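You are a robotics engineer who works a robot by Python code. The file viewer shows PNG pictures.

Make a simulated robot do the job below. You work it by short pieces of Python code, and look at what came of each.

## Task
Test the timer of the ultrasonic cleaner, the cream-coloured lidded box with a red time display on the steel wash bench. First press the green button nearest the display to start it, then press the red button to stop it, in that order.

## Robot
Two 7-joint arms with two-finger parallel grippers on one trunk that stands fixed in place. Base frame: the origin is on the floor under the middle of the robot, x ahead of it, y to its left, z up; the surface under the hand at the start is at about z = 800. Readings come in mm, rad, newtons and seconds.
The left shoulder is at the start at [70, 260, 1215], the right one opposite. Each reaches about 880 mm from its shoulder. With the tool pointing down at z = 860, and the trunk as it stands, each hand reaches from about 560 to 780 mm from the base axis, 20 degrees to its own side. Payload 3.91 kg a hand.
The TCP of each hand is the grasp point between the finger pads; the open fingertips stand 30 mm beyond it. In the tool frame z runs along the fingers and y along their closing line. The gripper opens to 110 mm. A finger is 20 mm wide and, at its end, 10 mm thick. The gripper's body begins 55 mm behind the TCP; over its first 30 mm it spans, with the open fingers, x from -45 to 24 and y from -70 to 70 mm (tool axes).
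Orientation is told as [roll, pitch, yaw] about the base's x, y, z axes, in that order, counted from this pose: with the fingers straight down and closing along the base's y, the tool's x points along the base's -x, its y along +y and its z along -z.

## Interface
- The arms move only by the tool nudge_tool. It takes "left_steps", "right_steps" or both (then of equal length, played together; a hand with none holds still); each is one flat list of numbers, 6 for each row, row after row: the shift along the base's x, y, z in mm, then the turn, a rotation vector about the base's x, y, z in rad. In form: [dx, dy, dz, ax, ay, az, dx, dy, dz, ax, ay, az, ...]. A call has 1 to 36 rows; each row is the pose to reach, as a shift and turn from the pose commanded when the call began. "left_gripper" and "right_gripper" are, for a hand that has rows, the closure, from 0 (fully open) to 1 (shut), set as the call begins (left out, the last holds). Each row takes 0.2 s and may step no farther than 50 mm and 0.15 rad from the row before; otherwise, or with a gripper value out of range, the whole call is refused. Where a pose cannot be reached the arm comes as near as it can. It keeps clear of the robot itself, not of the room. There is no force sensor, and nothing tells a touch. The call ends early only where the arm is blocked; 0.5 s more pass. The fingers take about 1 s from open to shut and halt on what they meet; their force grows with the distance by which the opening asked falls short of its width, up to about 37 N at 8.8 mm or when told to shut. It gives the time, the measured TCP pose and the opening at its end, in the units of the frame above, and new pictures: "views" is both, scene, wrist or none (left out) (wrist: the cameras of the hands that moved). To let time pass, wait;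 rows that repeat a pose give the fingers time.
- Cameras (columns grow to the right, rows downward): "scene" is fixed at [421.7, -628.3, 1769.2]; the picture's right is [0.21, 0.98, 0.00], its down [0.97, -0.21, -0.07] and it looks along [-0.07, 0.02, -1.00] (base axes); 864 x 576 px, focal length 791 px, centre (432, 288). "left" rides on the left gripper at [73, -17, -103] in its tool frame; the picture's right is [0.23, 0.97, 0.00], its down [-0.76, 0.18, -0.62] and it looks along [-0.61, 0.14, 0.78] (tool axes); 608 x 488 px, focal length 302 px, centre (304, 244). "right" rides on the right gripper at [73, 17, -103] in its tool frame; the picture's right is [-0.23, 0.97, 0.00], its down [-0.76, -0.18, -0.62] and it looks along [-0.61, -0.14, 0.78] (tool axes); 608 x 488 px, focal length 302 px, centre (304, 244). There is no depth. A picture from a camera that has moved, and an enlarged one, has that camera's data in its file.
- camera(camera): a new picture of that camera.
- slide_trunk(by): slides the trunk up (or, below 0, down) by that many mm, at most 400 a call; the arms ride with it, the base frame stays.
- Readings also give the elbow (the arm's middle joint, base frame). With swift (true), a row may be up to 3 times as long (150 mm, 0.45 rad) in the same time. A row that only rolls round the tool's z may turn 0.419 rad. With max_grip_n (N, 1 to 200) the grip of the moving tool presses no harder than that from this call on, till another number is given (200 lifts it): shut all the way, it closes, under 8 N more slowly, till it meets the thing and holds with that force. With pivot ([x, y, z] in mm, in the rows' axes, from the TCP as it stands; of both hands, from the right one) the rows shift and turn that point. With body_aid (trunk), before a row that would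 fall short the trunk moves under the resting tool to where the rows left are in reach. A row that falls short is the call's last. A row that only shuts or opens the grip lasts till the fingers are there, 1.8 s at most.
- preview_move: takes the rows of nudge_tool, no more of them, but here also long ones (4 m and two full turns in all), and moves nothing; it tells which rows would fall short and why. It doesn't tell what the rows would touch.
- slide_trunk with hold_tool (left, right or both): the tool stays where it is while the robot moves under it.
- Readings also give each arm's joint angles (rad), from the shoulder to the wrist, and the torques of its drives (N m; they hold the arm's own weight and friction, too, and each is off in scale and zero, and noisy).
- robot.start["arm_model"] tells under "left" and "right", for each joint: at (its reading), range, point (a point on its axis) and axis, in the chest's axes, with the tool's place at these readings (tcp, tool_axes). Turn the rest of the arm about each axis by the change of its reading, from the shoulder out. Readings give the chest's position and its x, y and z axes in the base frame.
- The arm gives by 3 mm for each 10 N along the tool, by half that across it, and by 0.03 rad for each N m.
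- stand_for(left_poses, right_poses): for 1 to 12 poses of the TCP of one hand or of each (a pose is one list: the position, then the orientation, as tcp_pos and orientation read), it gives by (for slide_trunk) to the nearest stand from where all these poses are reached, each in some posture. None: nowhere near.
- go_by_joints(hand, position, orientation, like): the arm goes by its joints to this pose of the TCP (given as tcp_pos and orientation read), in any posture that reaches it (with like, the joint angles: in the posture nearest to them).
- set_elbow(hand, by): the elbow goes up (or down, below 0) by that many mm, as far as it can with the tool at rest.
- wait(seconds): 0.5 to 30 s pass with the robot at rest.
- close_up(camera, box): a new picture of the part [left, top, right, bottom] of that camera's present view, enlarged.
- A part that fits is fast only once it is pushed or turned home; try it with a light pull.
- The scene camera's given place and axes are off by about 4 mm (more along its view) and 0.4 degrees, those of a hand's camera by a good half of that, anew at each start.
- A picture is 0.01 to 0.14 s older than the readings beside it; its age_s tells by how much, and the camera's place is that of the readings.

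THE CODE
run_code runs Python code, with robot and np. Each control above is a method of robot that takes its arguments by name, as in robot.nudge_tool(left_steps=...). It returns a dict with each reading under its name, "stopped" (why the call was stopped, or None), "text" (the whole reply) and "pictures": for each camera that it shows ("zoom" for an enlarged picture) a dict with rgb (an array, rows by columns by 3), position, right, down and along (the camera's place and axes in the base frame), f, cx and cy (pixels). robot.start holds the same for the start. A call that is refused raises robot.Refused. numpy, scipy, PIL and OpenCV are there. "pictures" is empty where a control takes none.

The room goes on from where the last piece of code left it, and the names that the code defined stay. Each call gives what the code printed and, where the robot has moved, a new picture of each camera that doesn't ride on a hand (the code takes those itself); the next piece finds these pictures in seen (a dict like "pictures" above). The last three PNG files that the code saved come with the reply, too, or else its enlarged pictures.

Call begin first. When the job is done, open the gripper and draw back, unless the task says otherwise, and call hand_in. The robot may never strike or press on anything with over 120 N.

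Request:
begin()

```text
The code runs in /workdir/runs/start0.
time_s: 0.0
left_tcp_pos: [491.9, -75.5, 1109.9]
left_orientation: [0.0, 0.002, 0.0]
left_gripper_width: 109.8
left_joint angles: [2.274, -0.258, -2.11, 1.421, -0.92, 0.771, -2.96]
left_joint torques: [26.9, 8.2, 4.87, -4.32, -0.17, 0.15, 0.05]
left_elbow: [356.0, 138.6, 1436.9]
right_tcp_pos: [373.4, -510.6, 1100.2]
right_orientation: [-0.002, 0.002, -0.001]
right_gripper_width: 109.9
right_joint angles: [-0.216, 2.114, 0.227, 2.059, -1.283, 0.452, 2.248]
right_joint torques: [7.54, 13.76, 6.96, -2.99, -0.12, -0.18, 0.09]
right_elbow: [141.5, -580.7, 1403.4]
trunk travel left (down, up): [-725.0, 215.0]
chest position: [0.1, -0.9, 1214.0]
chest axes: [[1.0, 0.0004, -0.0001], [-0.0004, 1.0, 0.0003], [0.0001, -0.0003, 1.0]]
at 0 s; pictures: scene
```

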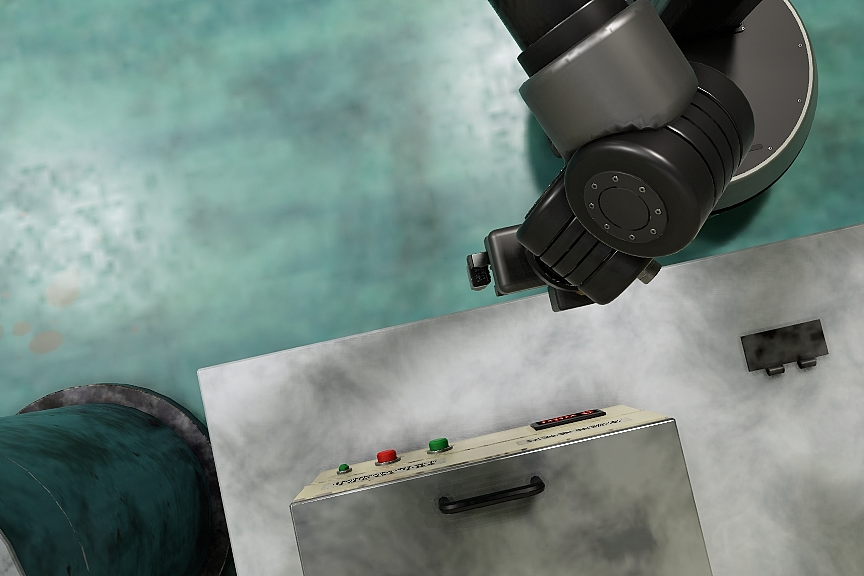

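```python
from PIL import Image
import json
print(robot.start.keys())
print(robot.start['arm_model'])
def save(p,name):
    Image.fromarray(np.asarray(p['rgb']).astype('uint8')).save(name)
def info(p):
    print({k:(np.round(v,4).tolist() if k!='rgb' else None) for k,v in p.items()})
L0=robot.camera(camera='left')['pictures']['left'];save(L0,'l.png');info(L0)
R0=robot.camera(camera='right')['pictures']['right'];save(R0,'r.png');info(R0)
Z0=robot.close_up(camera='scene',box=[280,360,680,540])['pictures']['zoom'];save(Z0,'z.png');info(Z0)
S0=robot.start['pictures']['scene'];info(S0)
```

```text
dict_keys(['stopped', 'text', 'time_s', 'left_tcp_pos', 'left_orientation', 'left_gripper_width', 'left_joint angles', 'left_joint torques', 'left_elbow', 'right_tcp_pos', 'right_orientation', 'right_gripper_width', 'right_joint angles', 'right_joint torques', 'right_elbow', 'trunk travel left (down, up)', 'chest position', 'chest axes', 'pictures', 'arm_model'])
{'left': {'at': [2.27347, -0.25901, -2.10975, 1.42122, -0.91926, 0.77161, -2.95955], 'range': [[-1.15192, 2.96706], [-0.40143, 2.56563], [-2.56563, 2.56563], [0.03491, 2.51327], [-1.46608, 1.46608], [-2.00713, 2.00713], [-3.00197, 3.00197]], 'point': [[69.8, 188.1, 0.0], [69.8, 260.5, 0.0], [153.6, 231.5, 70.9], [354.0, 138.0, 219.9], [439.1, -65.3, 140.8], [492.2, -75.1, 85.2], [492.2, -75.1, 30.2]], 'axis': [[0.0, -1.0, 0.0003], [-0.6464, 0.0002, 0.763], [-0.7376, 0.2559, -0.6249], [0.655, 0.496, -0.57], [-0.7049, 0.1293, -0.6974], [0.1808, 0.9835, -0.0004], [-0.0001, 0.0004, 1.0]], 'slides': [False, False, False, False, False, False, False], 'tcp': [492.3, -75.2, -104.8], 'tool_axes': [[-1.0, -0.0003, -0.0001], [-0.0003, 1.0, -0.0004], [0.0001, -0.0004, -1.0]]}, 'right': {'at': [-0.2166, 2.11394, 0.22777, 2.05984, -1.28299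, 0.45169, 2.24833], 'range': [[-1.15192, 2.96706], [-0.40143, 2.56563], [-2.56563, 2.56563], [0.03491, 2.51327], [-1.46608, 1.46608], [-2.00713, 2.00713], [-3.00197, 3.00197]], 'point': [[69.8, -187.4, 0.1], [69.8, -259.8, 0.2], [82.4, -357.0, 57.5], [142.6, -580.1, 190.6], [351.5, -484.6, 144.9], [372.7, -510.9, 75.2], [372.7, -510.9, 20.2]], 'axis': [[0.0, -1.0, 0.0003], [-0.9767, 0.0001, 0.2147], [0.111, -0.8559, 0.5051], [-0.0415, 0.5038, 0.8628], [0.5644, -0.7008, 0.4363], [0.7788, 0.6273, 0.0001], [0.0, 0.0002, -1.0]], 'slides': [False, False, False, False, False, False, False], 'tcp': [372.7, -510.9, -114.8], 'tool_axes': [[-1.0, -0.0005, 0.0], [-0.0005, 1.0, 0.0002], [0.0, 0.0002, -1.0]]}}
{'position': [419.9, -92.7, 1210.9], 'right': [-0.2287, 0.9735, -0.0004], 'down': [0.7621, 0.1793, 0.6222], 'along': [0.6058, 0.1421, -0.7828], 'f': 301.5, 'cx': 304.0, 'cy': 244.0, 'age_s': 0.036, 'rgb': None}
{'position': [299.6, -494.4, 1202.6], 'right': [0.2265, 0.974, 0.0003], 'down': [0.7621, -0.1773, 0.6227], 'along': [0.6066, -0.1408, -0.7825], 'f': 301.5, 'cx': 304.0, 'cy': 244.0, 'age_s': 0.036, 'rgb': None}
{'position': [421.7, -628.3, 1769.2], 'right': [0.2132, 0.977, 0.0], 'down': [0.9744, -0.2126, -0.0727], 'along': [-0.071, 0.0155, -0.9974], 'f': 1709.2, 'cx': 328.3, 'cy': -46.1, 'age_s': 0.032, 'rgb': None}
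{'position': [421.7, -628.3, 1769.2], 'right': [0.2132, 0.977, 0.0], 'down': [0.9744, -0.2126, -0.0727], 'along': [-0.071, 0.0155, -0.9974], 'f': 791.3, 'cx': 432.0, 'cy': 288.0, 'age_s': 0.032, 'rgb': None}
at 0 s; pictures: l.png, r.png, z.png
```

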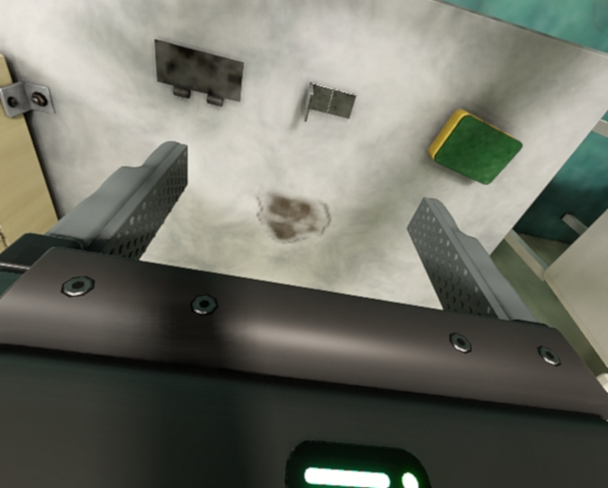

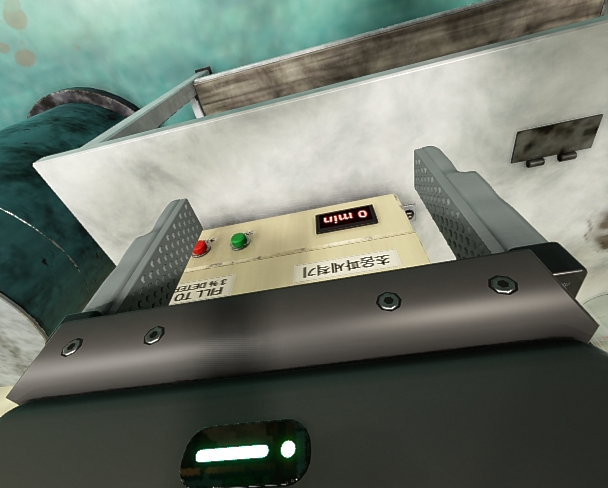

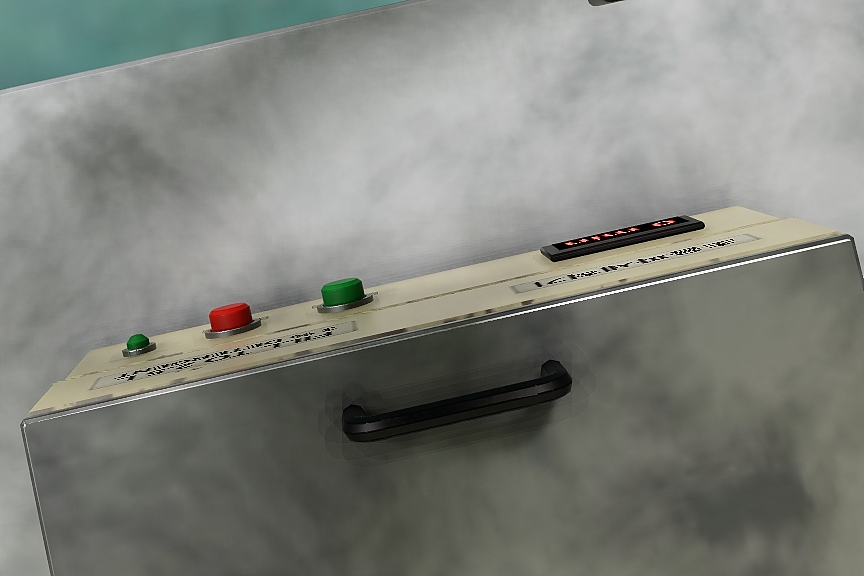

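```python
def ray(p,u,v):
    d=np.array(p['along'])+np.array(p['right'])*(u-p['cx'])/p['f']+np.array(p['down'])*(v-p['cy'])/p['f']
    return np.array(p['position'],float),d/np.linalg.norm(d)
def tri(*obs):
    A=np.zeros((3,3));b=np.zeros(3);rs=[]
    for p,u,v in obs:
        o,d=ray(p,u,v);M=np.eye(3)-np.outer(d,d);A+=M;b+=M@o;rs.append((o,M))
    x=np.linalg.solve(A,b)
    return np.round(x,1),[round(float(np.linalg.norm(M@(x-o))),1) for o,M in rs]
def proj(p,x):
    d=np.array(x)-np.array(p['position']);z=d@np.array(p['along'])
    return np.round([p['cx']+p['f']*(d@np.array(p['right']))/z,p['cy']+p['f']*(d@np.array(p['down']))/z],1)
def onz(p,u,v,z):
    o,d=ray(p,u,v);return np.round(o+d*(z-o[2])/d[2],1)
print('green',tri((Z0,342,285),(R0,238,239)))
print('red',tri((Z0,229,309),(R0,199,246)))
print('disp',tri((Z0,541,248),(R0,316,215)),tri((Z0,697,216),(R0,372,204)))
print('corner',tri((S0,197,369),(R0,33,163)))
print('table edge',onz(S0,197,369,800),onz(S0,863,225,800))
print('plate',tri((S0,740,337),(R0,517,131)),tri((S0,740,337),(L0,155,39)))
Z1=robot.close_up(camera='right',box=[160,170,440,320])['pictures']['zoom'];save(Z1,'z.png');info(Z1)
```

```text
green (array([ 528.8, -643.4,  867.9]), [1.0, 1.0])
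red (array([ 528.9, -703.4,  866.1]), [1.5, 1.5])
disp (array([ 536.6, -533.4,  833.2]), [1.9, 1.9]) (array([ 536.9, -449.8,  834.3]), [1.0, 1.0])
corner (array([ 387.2, -918.5,  786.3]), [0.8, 0.8])
table edge [ 388.4 -914.2  800. ] [390.  -76.5 800. ]
plate (array([ 490. , -256.1,  802.8]), [3.3, 3.3]) (array([ 491.3, -254. ,  788.7]), [1.2, 1.2])
{'position': [299.6, -494.4, 1202.6], 'right': [0.2265, 0.974, 0.0003], 'down': [0.7621, -0.1773, 0.6227], 'along': [0.6066, -0.1408, -0.7825], 'f': 654.7, 'cx': 312.7, 'cy': 241.8, 'age_s': 0.036, 'rgb': None}
at 0 s; pictures: z.png
```

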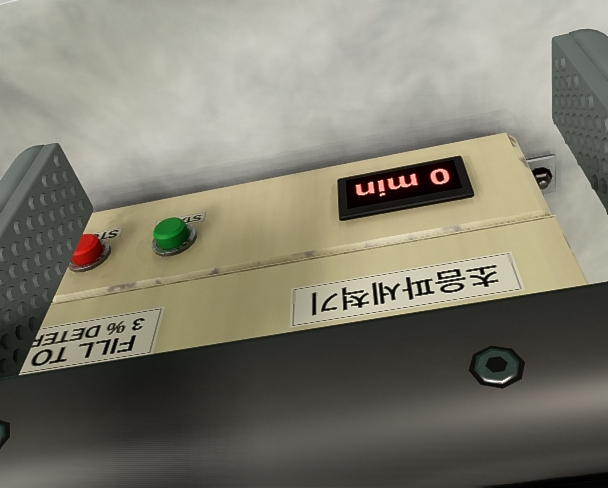

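```python
from scipy.spatial.transform import Rotation as Rot
R_DOWN=np.diag([-1.,1,-1])
def toolR(o): return Rot.from_euler('xyz',o).as_matrix()@R_DOWN
def rows(d,rv,n):
    out=[]
    for i in range(1,n+1):
        out+= list(np.array(d,float)*i/n)+list(np.array(rv,float)*i/n)
    return [float(x) for x in out]
print(robot.preview_move(right_steps=[0,-60,-50,0,-1.047,0, 40,-133,-200,0,-1.047,0, 100,-133,-225,0,-1.047,0,140,-133,-225,0,-1.047,0,100,-193,-225,0,-1.047,0,140,-193,-225,0,-1.047,0])['text'])
print('lid corners', onz(S0,291,503,1000),onz(S0,676,419,1000),onz(S0,291,503,1050),onz(S0,676,419,1050))
```

```text
every row is in reach
lid corners [ 539.5 -791.9 1000. ] [ 540.6 -413.7 1000. ] [ 531.8 -781.3 1050. ] [ 532.9 -427.7 1050. ]
at 0 s; pictures: scene
```

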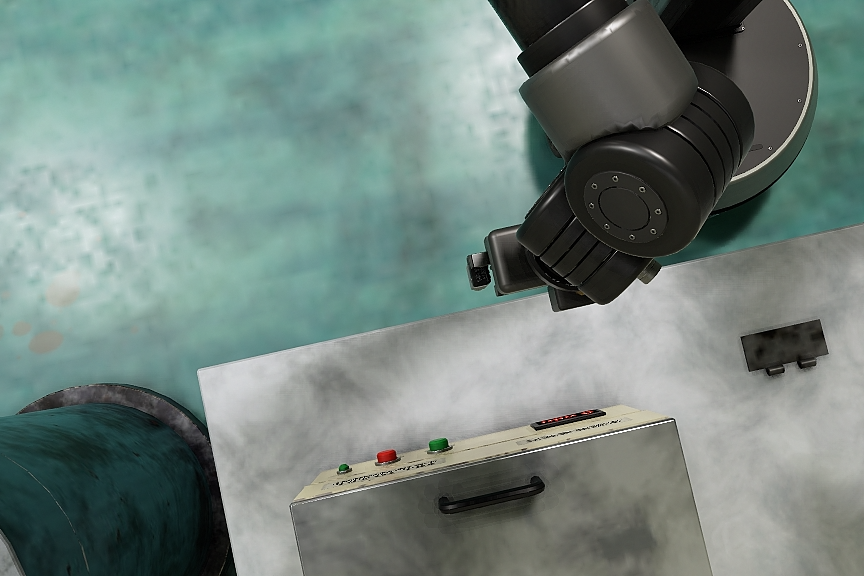

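```python
def show(r):
    print(r['stopped'],r['time_s'],r['right_tcp_pos'],r['right_orientation'],r['right_gripper_width'],r['right_joint angles'],r['right_joint torques'],r['right_elbow'])
r=robot.nudge_tool(right_steps=rows([15,-110,-50],[0,-1.047,0],12));show(r)
r=robot.nudge_tool(right_steps=rows([15,-23,-115],[0,0,0],6),views='wrist');show(r)
R1=r['pictures']['right'];save(R1,'r.png');info(R1)
```

```text
None 3.0 [387.4, -622.1, 1049.1] [-0.003, -1.048, 0.004] 109.9 [1.038, 2.037, -1.511, 2.108, -0.044, -0.072, 1.599] [-2.06, 9.02, 8.62, -0.42, 1.56, -0.26, 0.13] [-51.2, -611.6, 1290.8]
None 4.8 [402.2, -643.7, 933.7] [-0.002, -1.047, 0.003] 109.9 [1.016, 1.808, -1.854, 1.876, 0.307, -0.052, 1.484] [0.56, 10.02, 7.54, 0.31, 1.52, -0.24, 0.11] [10.7, -632.9, 1241.4]
{'position': [276.4, -627.6, 920.6], 'right': [0.1126, 0.9742, 0.1953], 'down': [-0.1591, -0.1763, 0.9714], 'along': [0.9808, -0.1404, 0.1352], 'f': 301.5, 'cx': 304.0, 'cy': 244.0, 'age_s': 0.032, 'rgb': None}
at 5 s; pictures: scene, r.png
```

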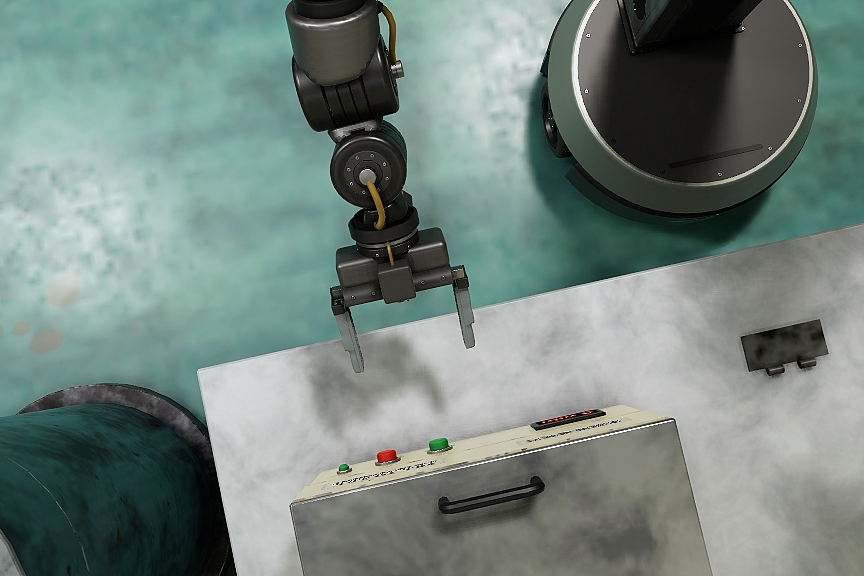

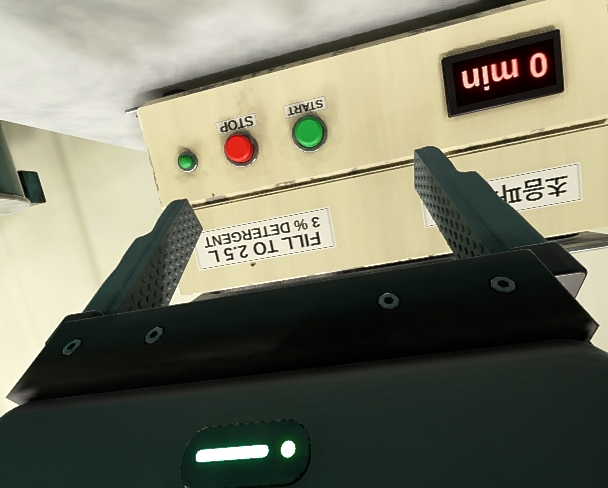

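```python
Z2=robot.close_up(camera='right',box=[200,80,352,202])['pictures']['zoom'];save(Z2,'z2.png');info(Z2)
r=robot.nudge_tool(right_steps=[0]*6*6,right_gripper=1,views='wrist');show(r)
R2=r['pictures']['right'];save(R2,'r.png');info(R2)
Z3=robot.close_up(camera='scene',box=[330,330,546,474])['pictures']['zoom'];save(Z3,'z3.png');info(Z3)
```

```text
{'position': [276.4, -627.6, 920.6], 'right': [0.1126, 0.9742, 0.1953], 'down': [-0.1591, -0.1763, 0.9714], 'along': [0.9808, -0.1404, 0.1352], 'f': 1206.0, 'cx': 416.0, 'cy': 656.0, 'age_s': 0.032, 'rgb': None}
None 7.2 [402.5, -644.2, 933.7] [-0.002, -1.047, 0.001] 0.0 [1.012, 1.82, -1.831, 1.885, 0.286, -0.052, 1.489] [0.57, 9.96, 7.45, -0.29, 1.59, -0.14, 0.15] [10.8, -632.7, 1238.2]
{'position': [276.8, -628.0, 920.7], 'right': [0.1133, 0.974, 0.1958], 'down': [-0.1588, -0.1768, 0.9714], 'along': [0.9808, -0.1411, 0.1347], 'f': 301.5, 'cx': 304.0, 'cy': 244.0, 'age_s': 0.038, 'rgb': None}
{'position': [421.7, -628.3, 1769.2], 'right': [0.2132, 0.977, 0.0], 'down': [0.9744, -0.2126, -0.0727], 'along': [-0.071, 0.0155, -0.9974], 'f': 3165.1, 'cx': 408.0, 'cy': -168.0, 'age_s': 0.034, 'rgb': None}
at 7 s; pictures: scene, z2.png, r.png, z3.png
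```

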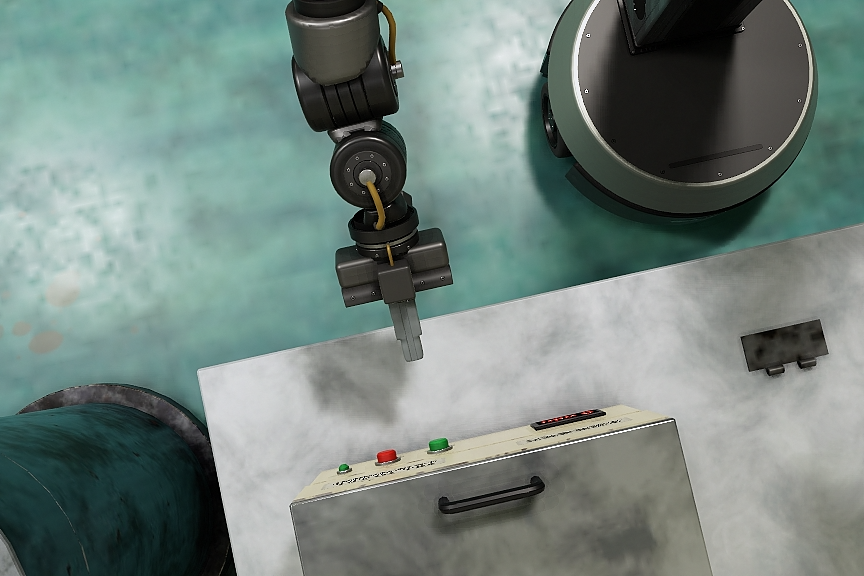

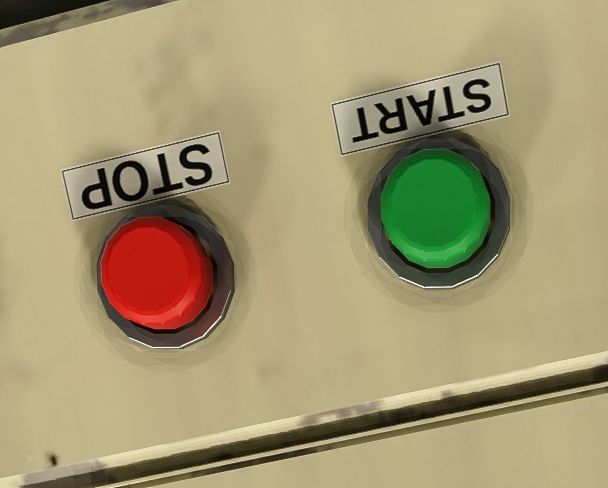

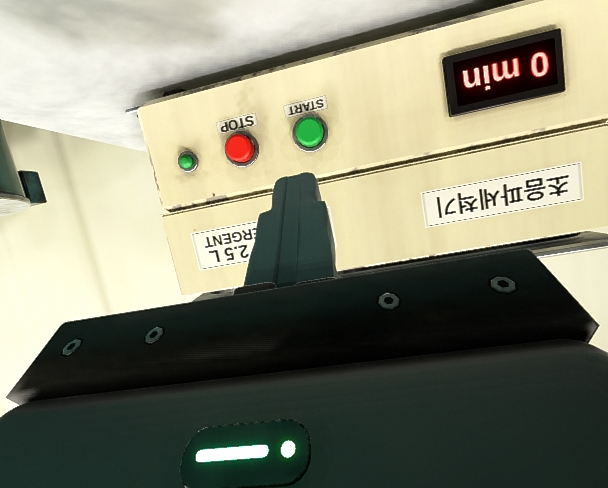

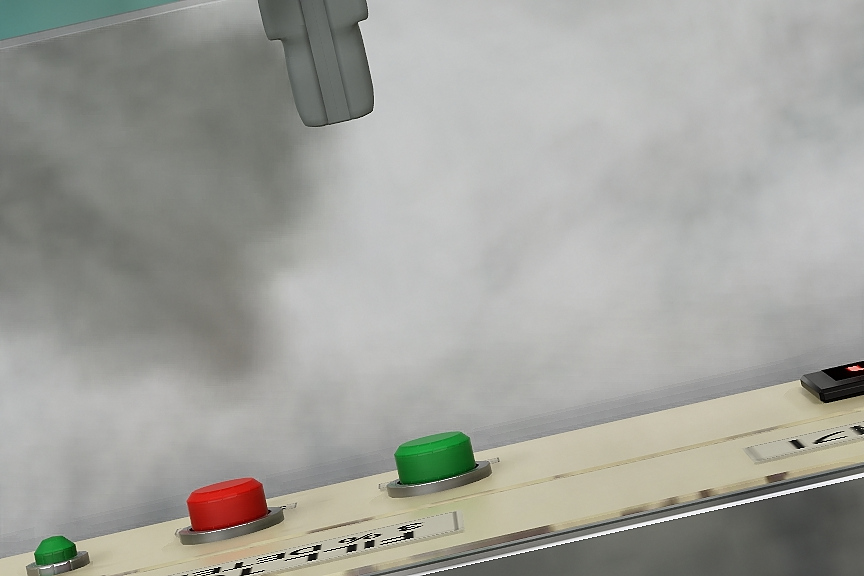

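```python
print('green',tri((Z2,434,201),(Z3,432,440),(Z1,169,227)),tri((Z2,434,201),(Z3,432,440)),tri((Z2,434,201),(Z1,169,227)))
print('red',tri((Z2,149,267),(Z3,224,486),(Z1,86,243)),tri((Z2,149,267),(Z3,224,486)),tri((Z2,149,267),(Z1,86,243)))
print('bezel g',tri((Z2,438,214),(Z3,438,473)))
Rt=toolR(r['right_orientation']);P=np.array(r['right_tcp_pos'])
for t in [(0,0,30),(10,0,30),(-10,0,30),(7,0,30),(-7,0,30),(0,10,30),(0,-10,30)]:
    X=P+Rt@np.array(t);print(t,X.round(1),proj(Z3,X),proj(R2,X))
print('tip',tri((Z3,338,123),(R2,294,175)))
print('table',tri((Z0,737,206),(Z1,507,133)))
```

```text
green (array([ 527.4, -642.9,  865.7]), [1.1, 1.4, 0.5]) (array([ 527. , -643.1,  865.7]), [1.2, 1.2]) (array([ 527.7, -642.2,  865.7]), [0.4, 0.4])
red (array([ 527.9, -702.7,  865. ]), [0.5, 1.9, 1.6]) (array([ 527.3, -703.3,  865.4]), [1.1, 1.1]) (array([ 528.5, -701.9,  864.9]), [0.7, 0.7])
bezel g (array([ 536.3, -643.4,  866.4]), [1.3, 1.3])
(0, 0, 30) [ 428.5 -644.2  918.7] [355.3 100.2] [306.  197.7]
(10, 0, 30) [ 423.5 -644.2  910. ] [351.9  81.7] [301.3 179.9]
(-10, 0, 30) [ 433.5 -644.2  927.4] [358.7 119.1] [310.2 214.1]
(7, 0, 30) [ 425.  -644.2  912.6] [352.9  87.2] [302.8 185.4]
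(-7, 0, 30) [ 432.  -644.2  924.8] [357.7 113.4] [309.  209.3]
(0, 10, 30) [ 428.5 -634.2  918.7] [391.8  92.3] [325.6 193.7]
(0, -10, 30) [ 428.5 -654.2  918.7] [318.8 108.2] [286.6 201.6]
tip (array([ 433.7, -649.5,  906.1]), [0.9, 0.9])
table (array([ 539. , -419.3,  814.2]), [2.7, 2.7])
at 7 s; pictures: none, as the robot has not moved
```

```python
P=np.array(r['right_tcp_pos'])
r=robot.nudge_tool(right_steps=rows(np.array([478,-639.5,874])-P,[0,0,0],8),views='wrist');show(r)
R3=r['pictures']['right'];save(R3,'r.png');info(R3)
Z4=robot.close_up(camera='right',box=[190,100,380,252])['pictures']['zoom'];save(Z4,'z2.png');info(Z4)
Z5=robot.close_up(camera='scene',box=[350,380,494,476])['pictures']['zoom'];save(Z5,'z3.png');info(Z5)
```

```text
None 9.3 [477.1, -637.3, 873.9] [-0.002, -1.047, 0.001] 0.0 [0.988, 1.56, -1.848, 1.663, 0.337, -0.096, 1.539] [4.63, 10.61, 7.24, 0.02, 1.49, -0.26, 0.06] [91.9, -637.9, 1185.5]
{'position': [351.6, -619.2, 862.0], 'right': [0.1136, 0.9738, 0.1969], 'down': [-0.1582, -0.1779, 0.9712], 'along': [0.9808, -0.1415, 0.1338], 'f': 301.5, 'cx': 304.0, 'cy': 244.0, 'age_s': 0.021, 'rgb': None}
{'position': [351.6, -619.2, 862.0], 'right': [0.1136, 0.9738, 0.1969], 'down': [-0.1582, -0.1779, 0.9712], 'along': [0.9808, -0.1415, 0.1338], 'f': 964.8, 'cx': 364.8, 'cy': 461.6, 'age_s': 0.021, 'rgb': None}
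{'position': [421.7, -628.3, 1769.2], 'right': [0.2132, 0.977, 0.0], 'down': [0.9744, -0.2126, -0.0727], 'along': [-0.071, 0.0155, -0.9974], 'f': 4747.6, 'cx': 492.0, 'cy': -552.0, 'age_s': 0.05, 'rgb': None}
at 9 s; pictures: scene, r.png, z2.png, z3.png
```

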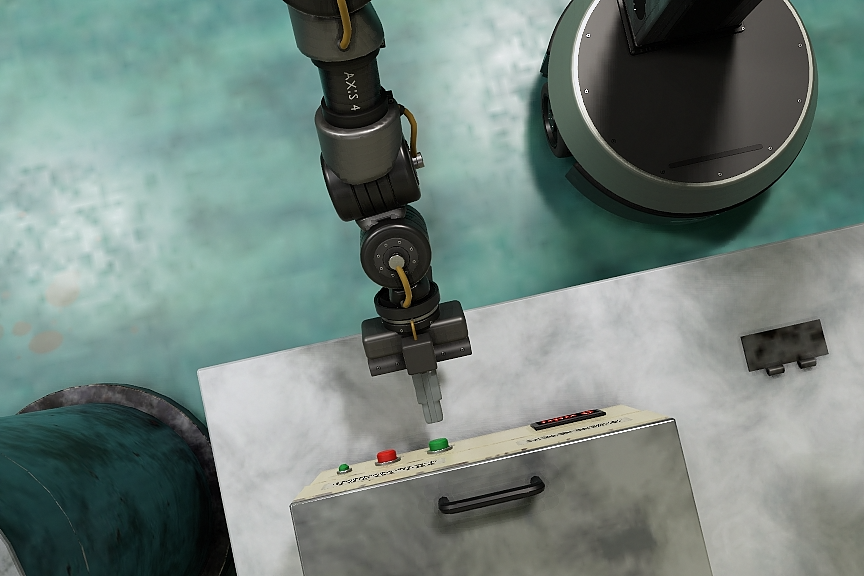

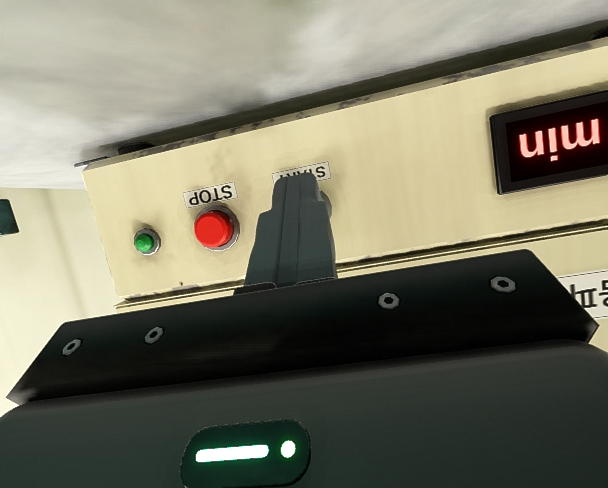

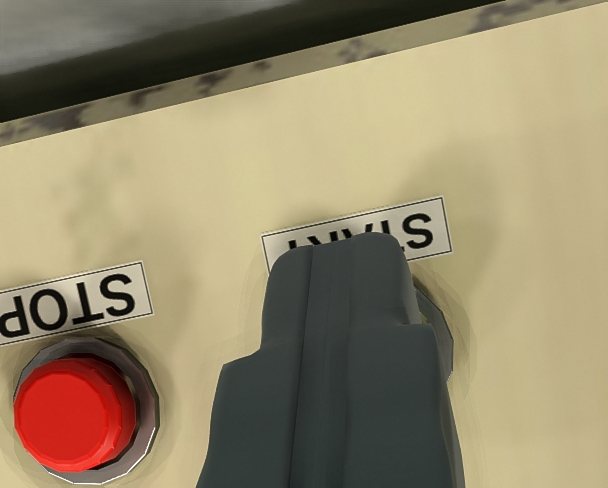

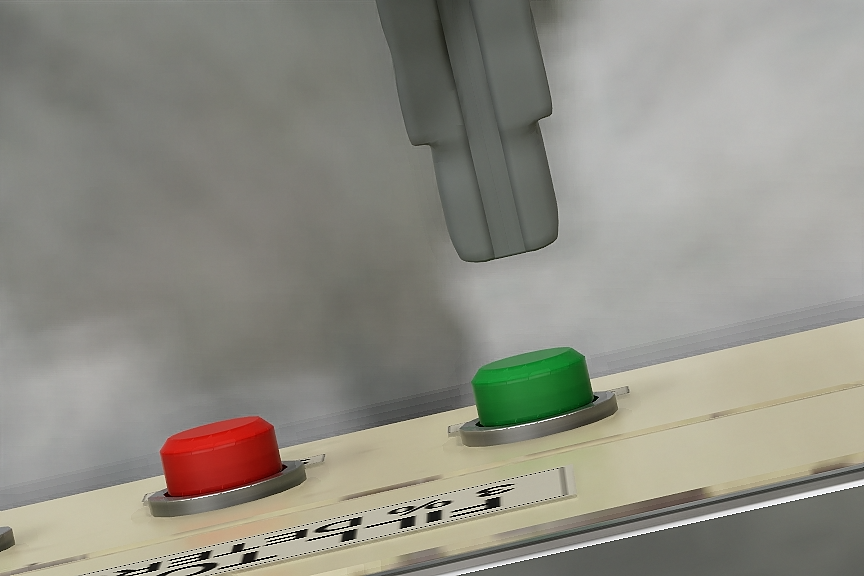

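```python
def look(box=[350,380,494,476]):
    global Zs,Rw
    Rw=robot.camera(camera='right')['pictures']['right'];save(Rw,'r.png')
    Zs=robot.close_up(camera='scene',box=box)['pictures']['zoom'];save(Zs,'z3.png')
st=[]
for d in [6,12,16,18,20,21.5,23]: st+=[d,0,0,0,0,0]
r=robot.nudge_tool(right_steps=st);show(r);look()
```

```text
None 10.8 [500.0, -639.2, 874.1] [-0.002, -1.047, 0.001] 0.0 [1.005, 1.518, -1.815, 1.613, 0.286, -0.091, 1.555] [6.57, 9.34, 8.04, -0.6, 1.67, -0.41, 0.15] [108.5, -636.5, 1178.7]
at 11 s; pictures: scene, r.png, z3.png
```

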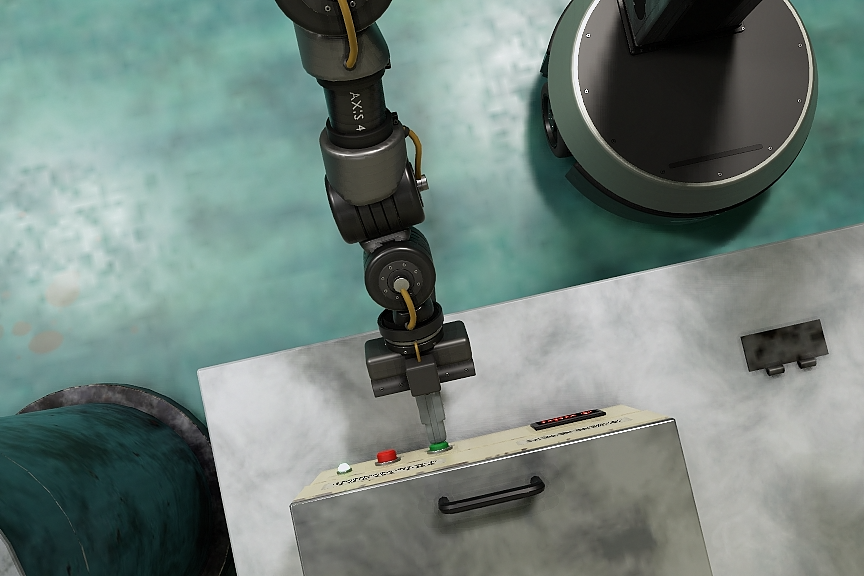

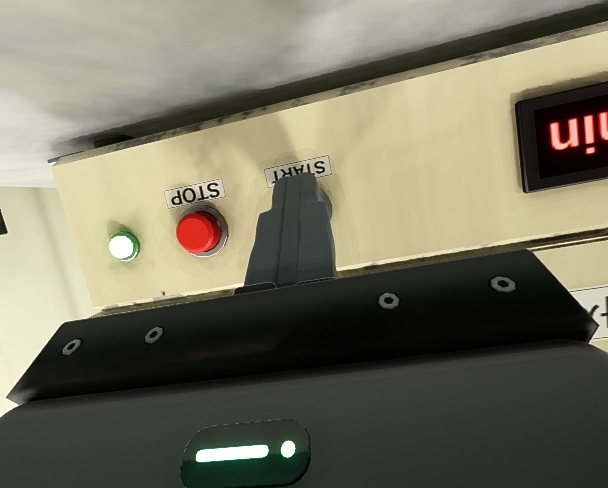

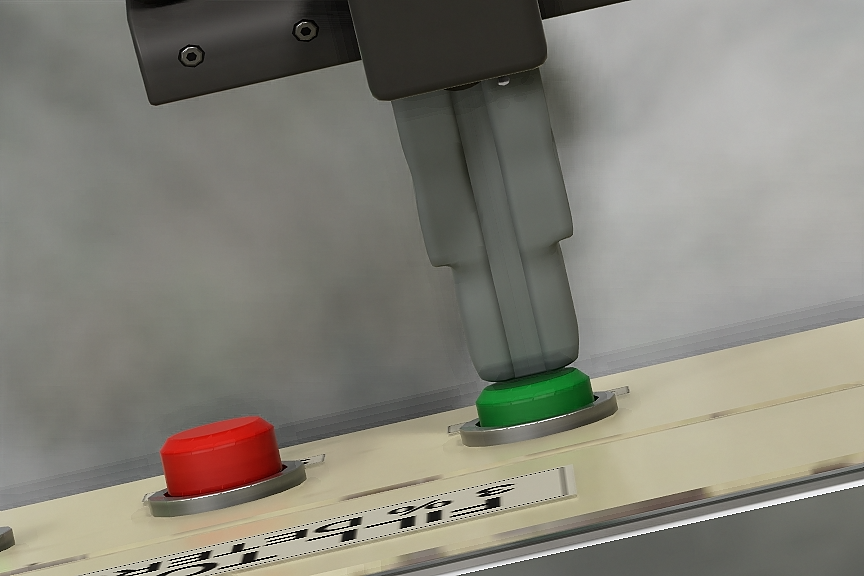

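```python
r=robot.nudge_tool(right_steps=rows([-70,0,0],[0,0,0],5));show(r);look([320,380,620,500])
```

```text
None 12.3 [431.7, -639.4, 874.0] [-0.002, -1.047, 0.001] 0.0 [0.906, 1.639, -1.876, 1.74, 0.447, -0.086, 1.506] [2.49, 10.95, 6.47, -0.54, 1.68, -0.07, 0.1] [67.5, -641.3, 1201.0]
at 12 s; pictures: scene, r.png, z3.png
```

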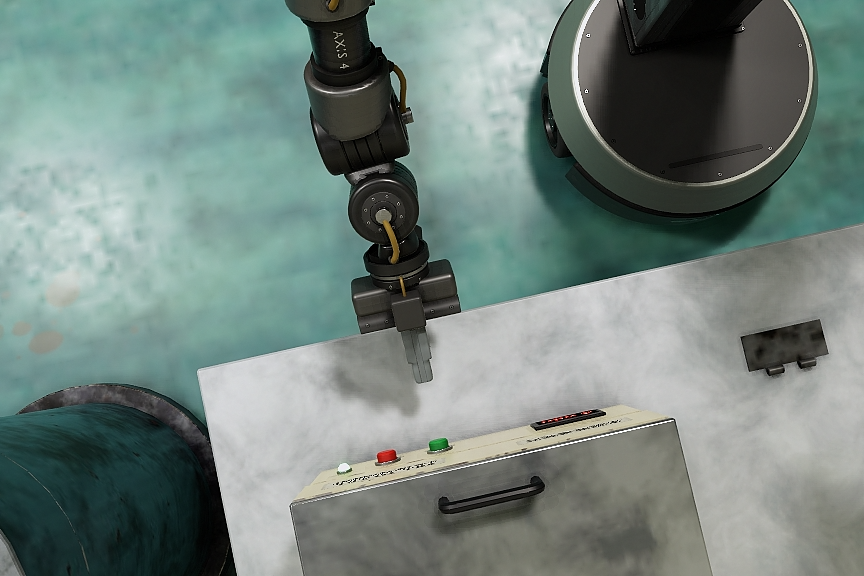

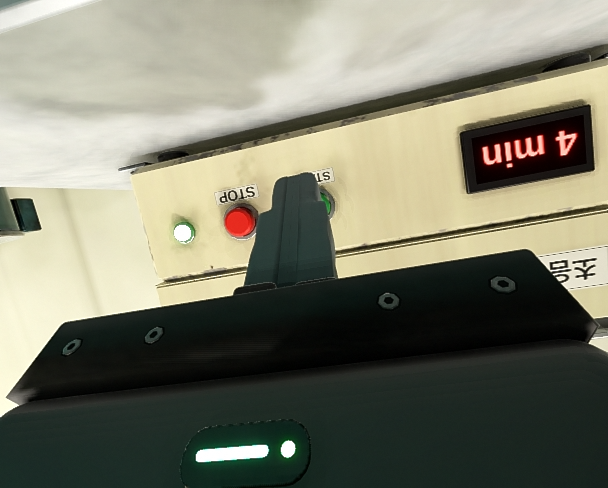

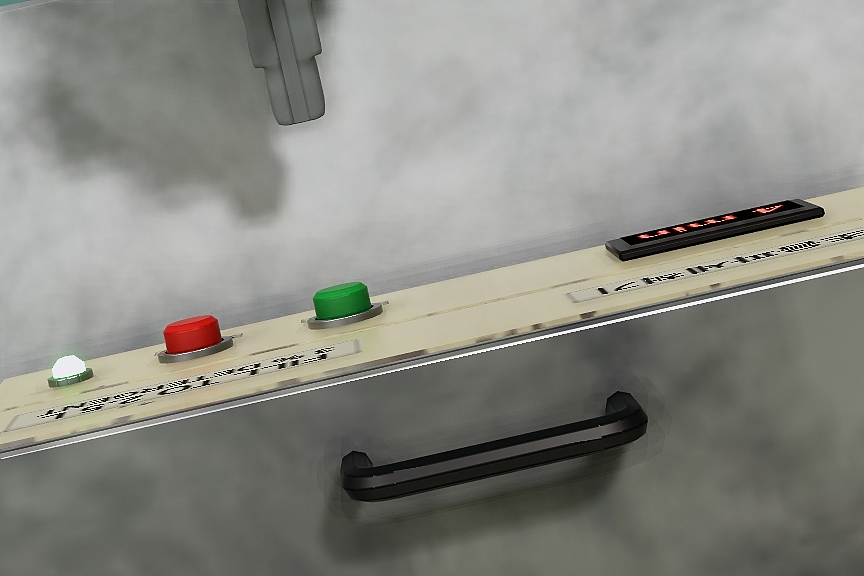

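```python
r=robot.nudge_tool(right_steps=rows([20,-60,0],[0,0,0],4)+[35,-60,0,0,0,0,47,-60,0,0,0,0]);show(r);look([325,385,469,481])
```

```text
None 13.9 [479.8, -700.0, 873.4] [0.0, -1.047, 0.001] 0.0 [0.934, 1.541, -1.794, 1.438, 0.339, 0.096, 1.611] [5.61, 12.26, 6.95, -1.24, 1.56, -0.36, 0.05] [96.6, -637.8, 1182.2]
at 14 s; pictures: scene, r.png, z3.png
```

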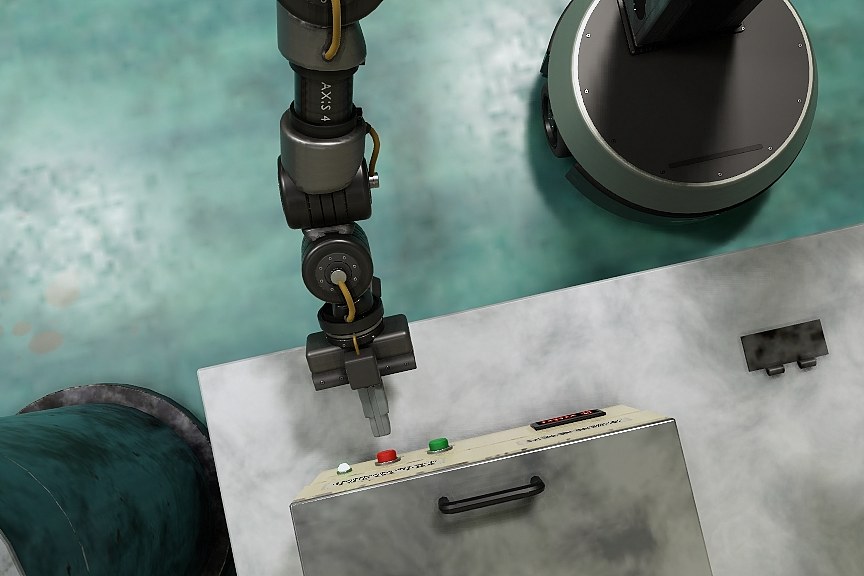

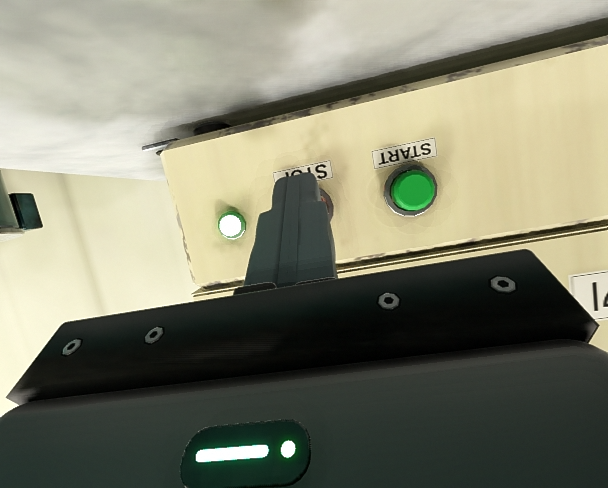

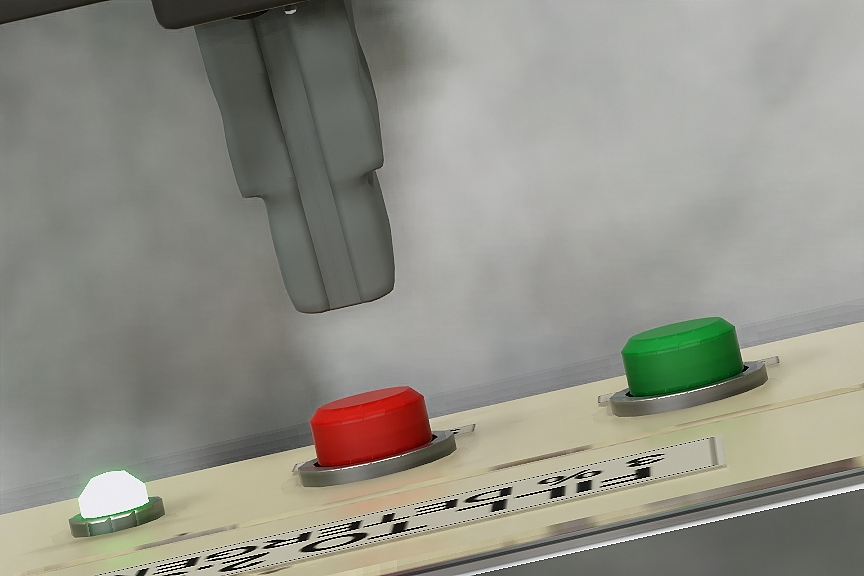

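```python
r=robot.nudge_tool(right_steps=st);show(r);look([325,385,469,481])
```

```text
None 15.6 [500.1, -699.6, 875.9] [-0.002, -1.047, 0.001] 0.0 [0.953, 1.503, -1.766, 1.393, 0.29, 0.105, 1.614] [7.08, 11.26, 8.13, -1.91, 1.69, -0.42, 0.15] [111.0, -634.6, 1172.7]
at 16 s; pictures: scene, r.png, z3.png
```

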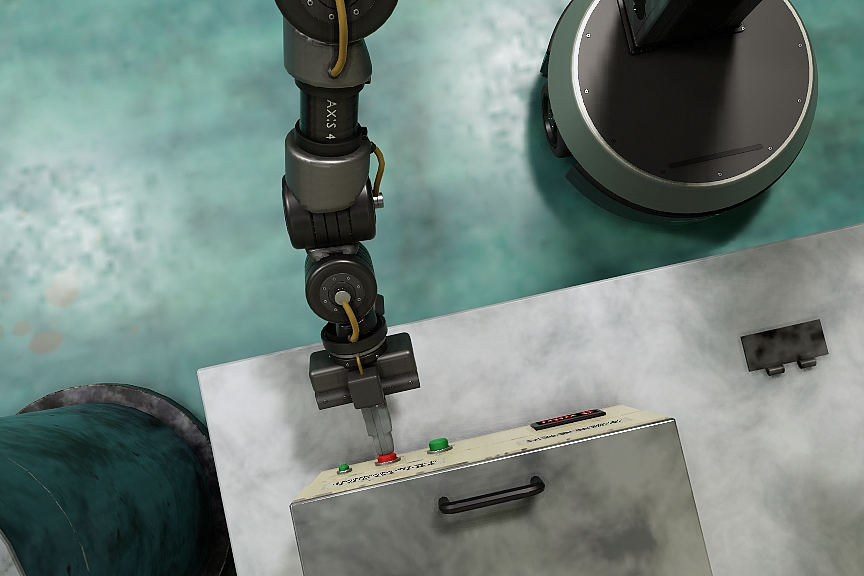

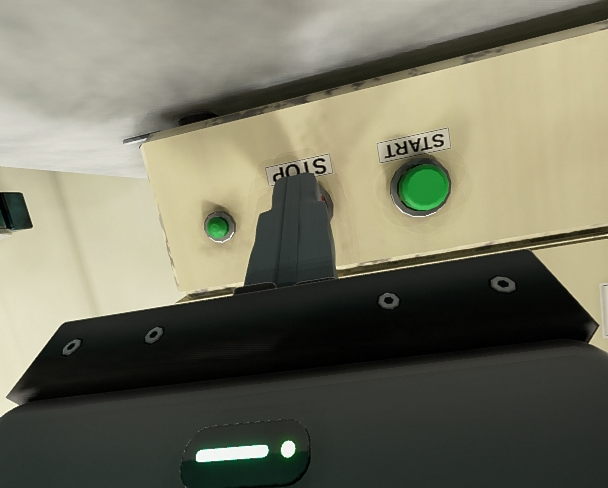

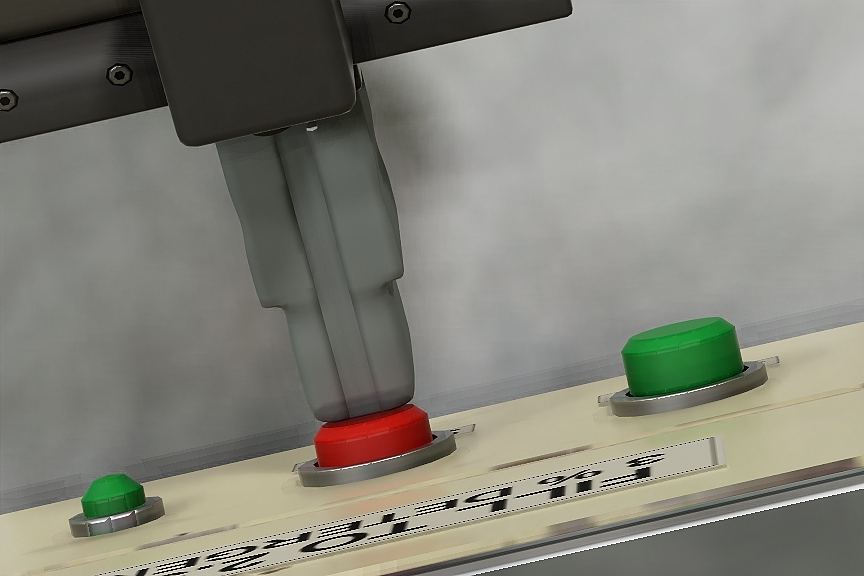

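```python
r=robot.nudge_tool(right_steps=rows([-50,0,0],[0,0,0],3));show(r)
r=robot.nudge_tool(right_steps=rows([-70,65,65],[0,0,0],6));show(r)
r=robot.nudge_tool(right_steps=[0]*36,right_gripper=0);show(r)
r=robot.wait(seconds=2);show(r);look([320,380,620,500])
```

```text
None 16.6 [450.1, -700.5, 875.8] [-0.002, -1.047, 0.001] 0.0 [0.876, 1.595, -1.803, 1.496, 0.403, 0.091, 1.602] [3.74, 12.22, 6.79, -1.51, 1.65, -0.15, 0.11] [82.1, -639.3, 1190.8]
None 18.3 [382.4, -634.7, 940.2] [-0.004, -1.047, 0.001] 0.0 [1.007, 1.864, -1.871, 1.95, 0.328, -0.065, 1.457] [-0.68, 9.79, 7.34, 0.26, 1.52, -0.08, 0.13] [-5.6, -632.7, 1251.9]
None 20.7 [382.4, -635.0, 940.0] [0.001, -1.046, 0.002] 109.9 [1.005, 1.864, -1.871, 1.948, 0.328, -0.063, 1.459] [-0.13, 9.71, 7.56, 0.16, 1.63, -0.08, 0.15] [-5.6, -632.7, 1251.9]
None 22.7 [382.4, -635.0, 940.0] [0.001, -1.046, 0.002] 109.9 [1.005, 1.864, -1.871, 1.948, 0.328, -0.063, 1.459] [-0.34, 9.57, 7.2, 0.26, 1.59, -0.1, 0.09] [-5.6, -632.7, 1251.9]
at 23 s; pictures: scene, r.png, z3.png
```

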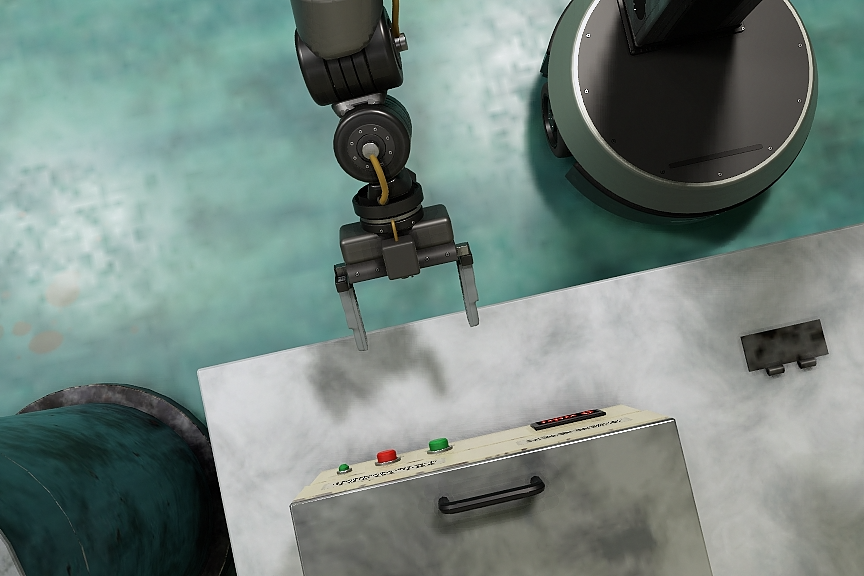

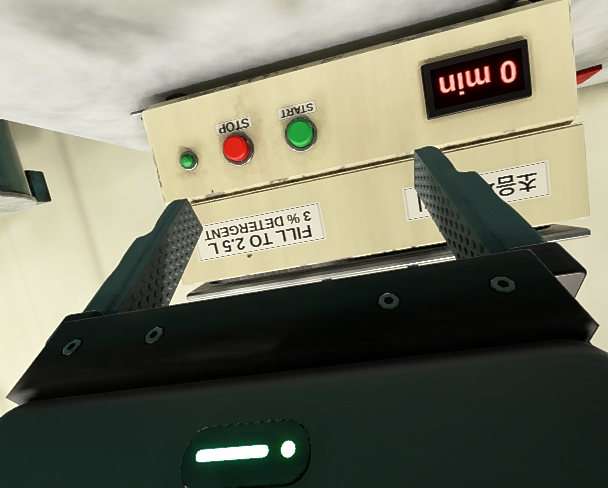

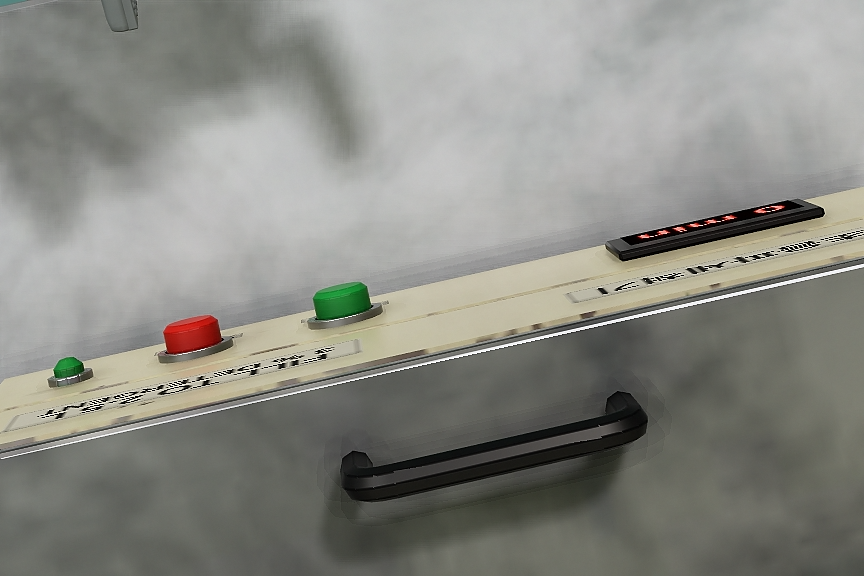

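Request:
hand_in()

```text
Handed in.
```

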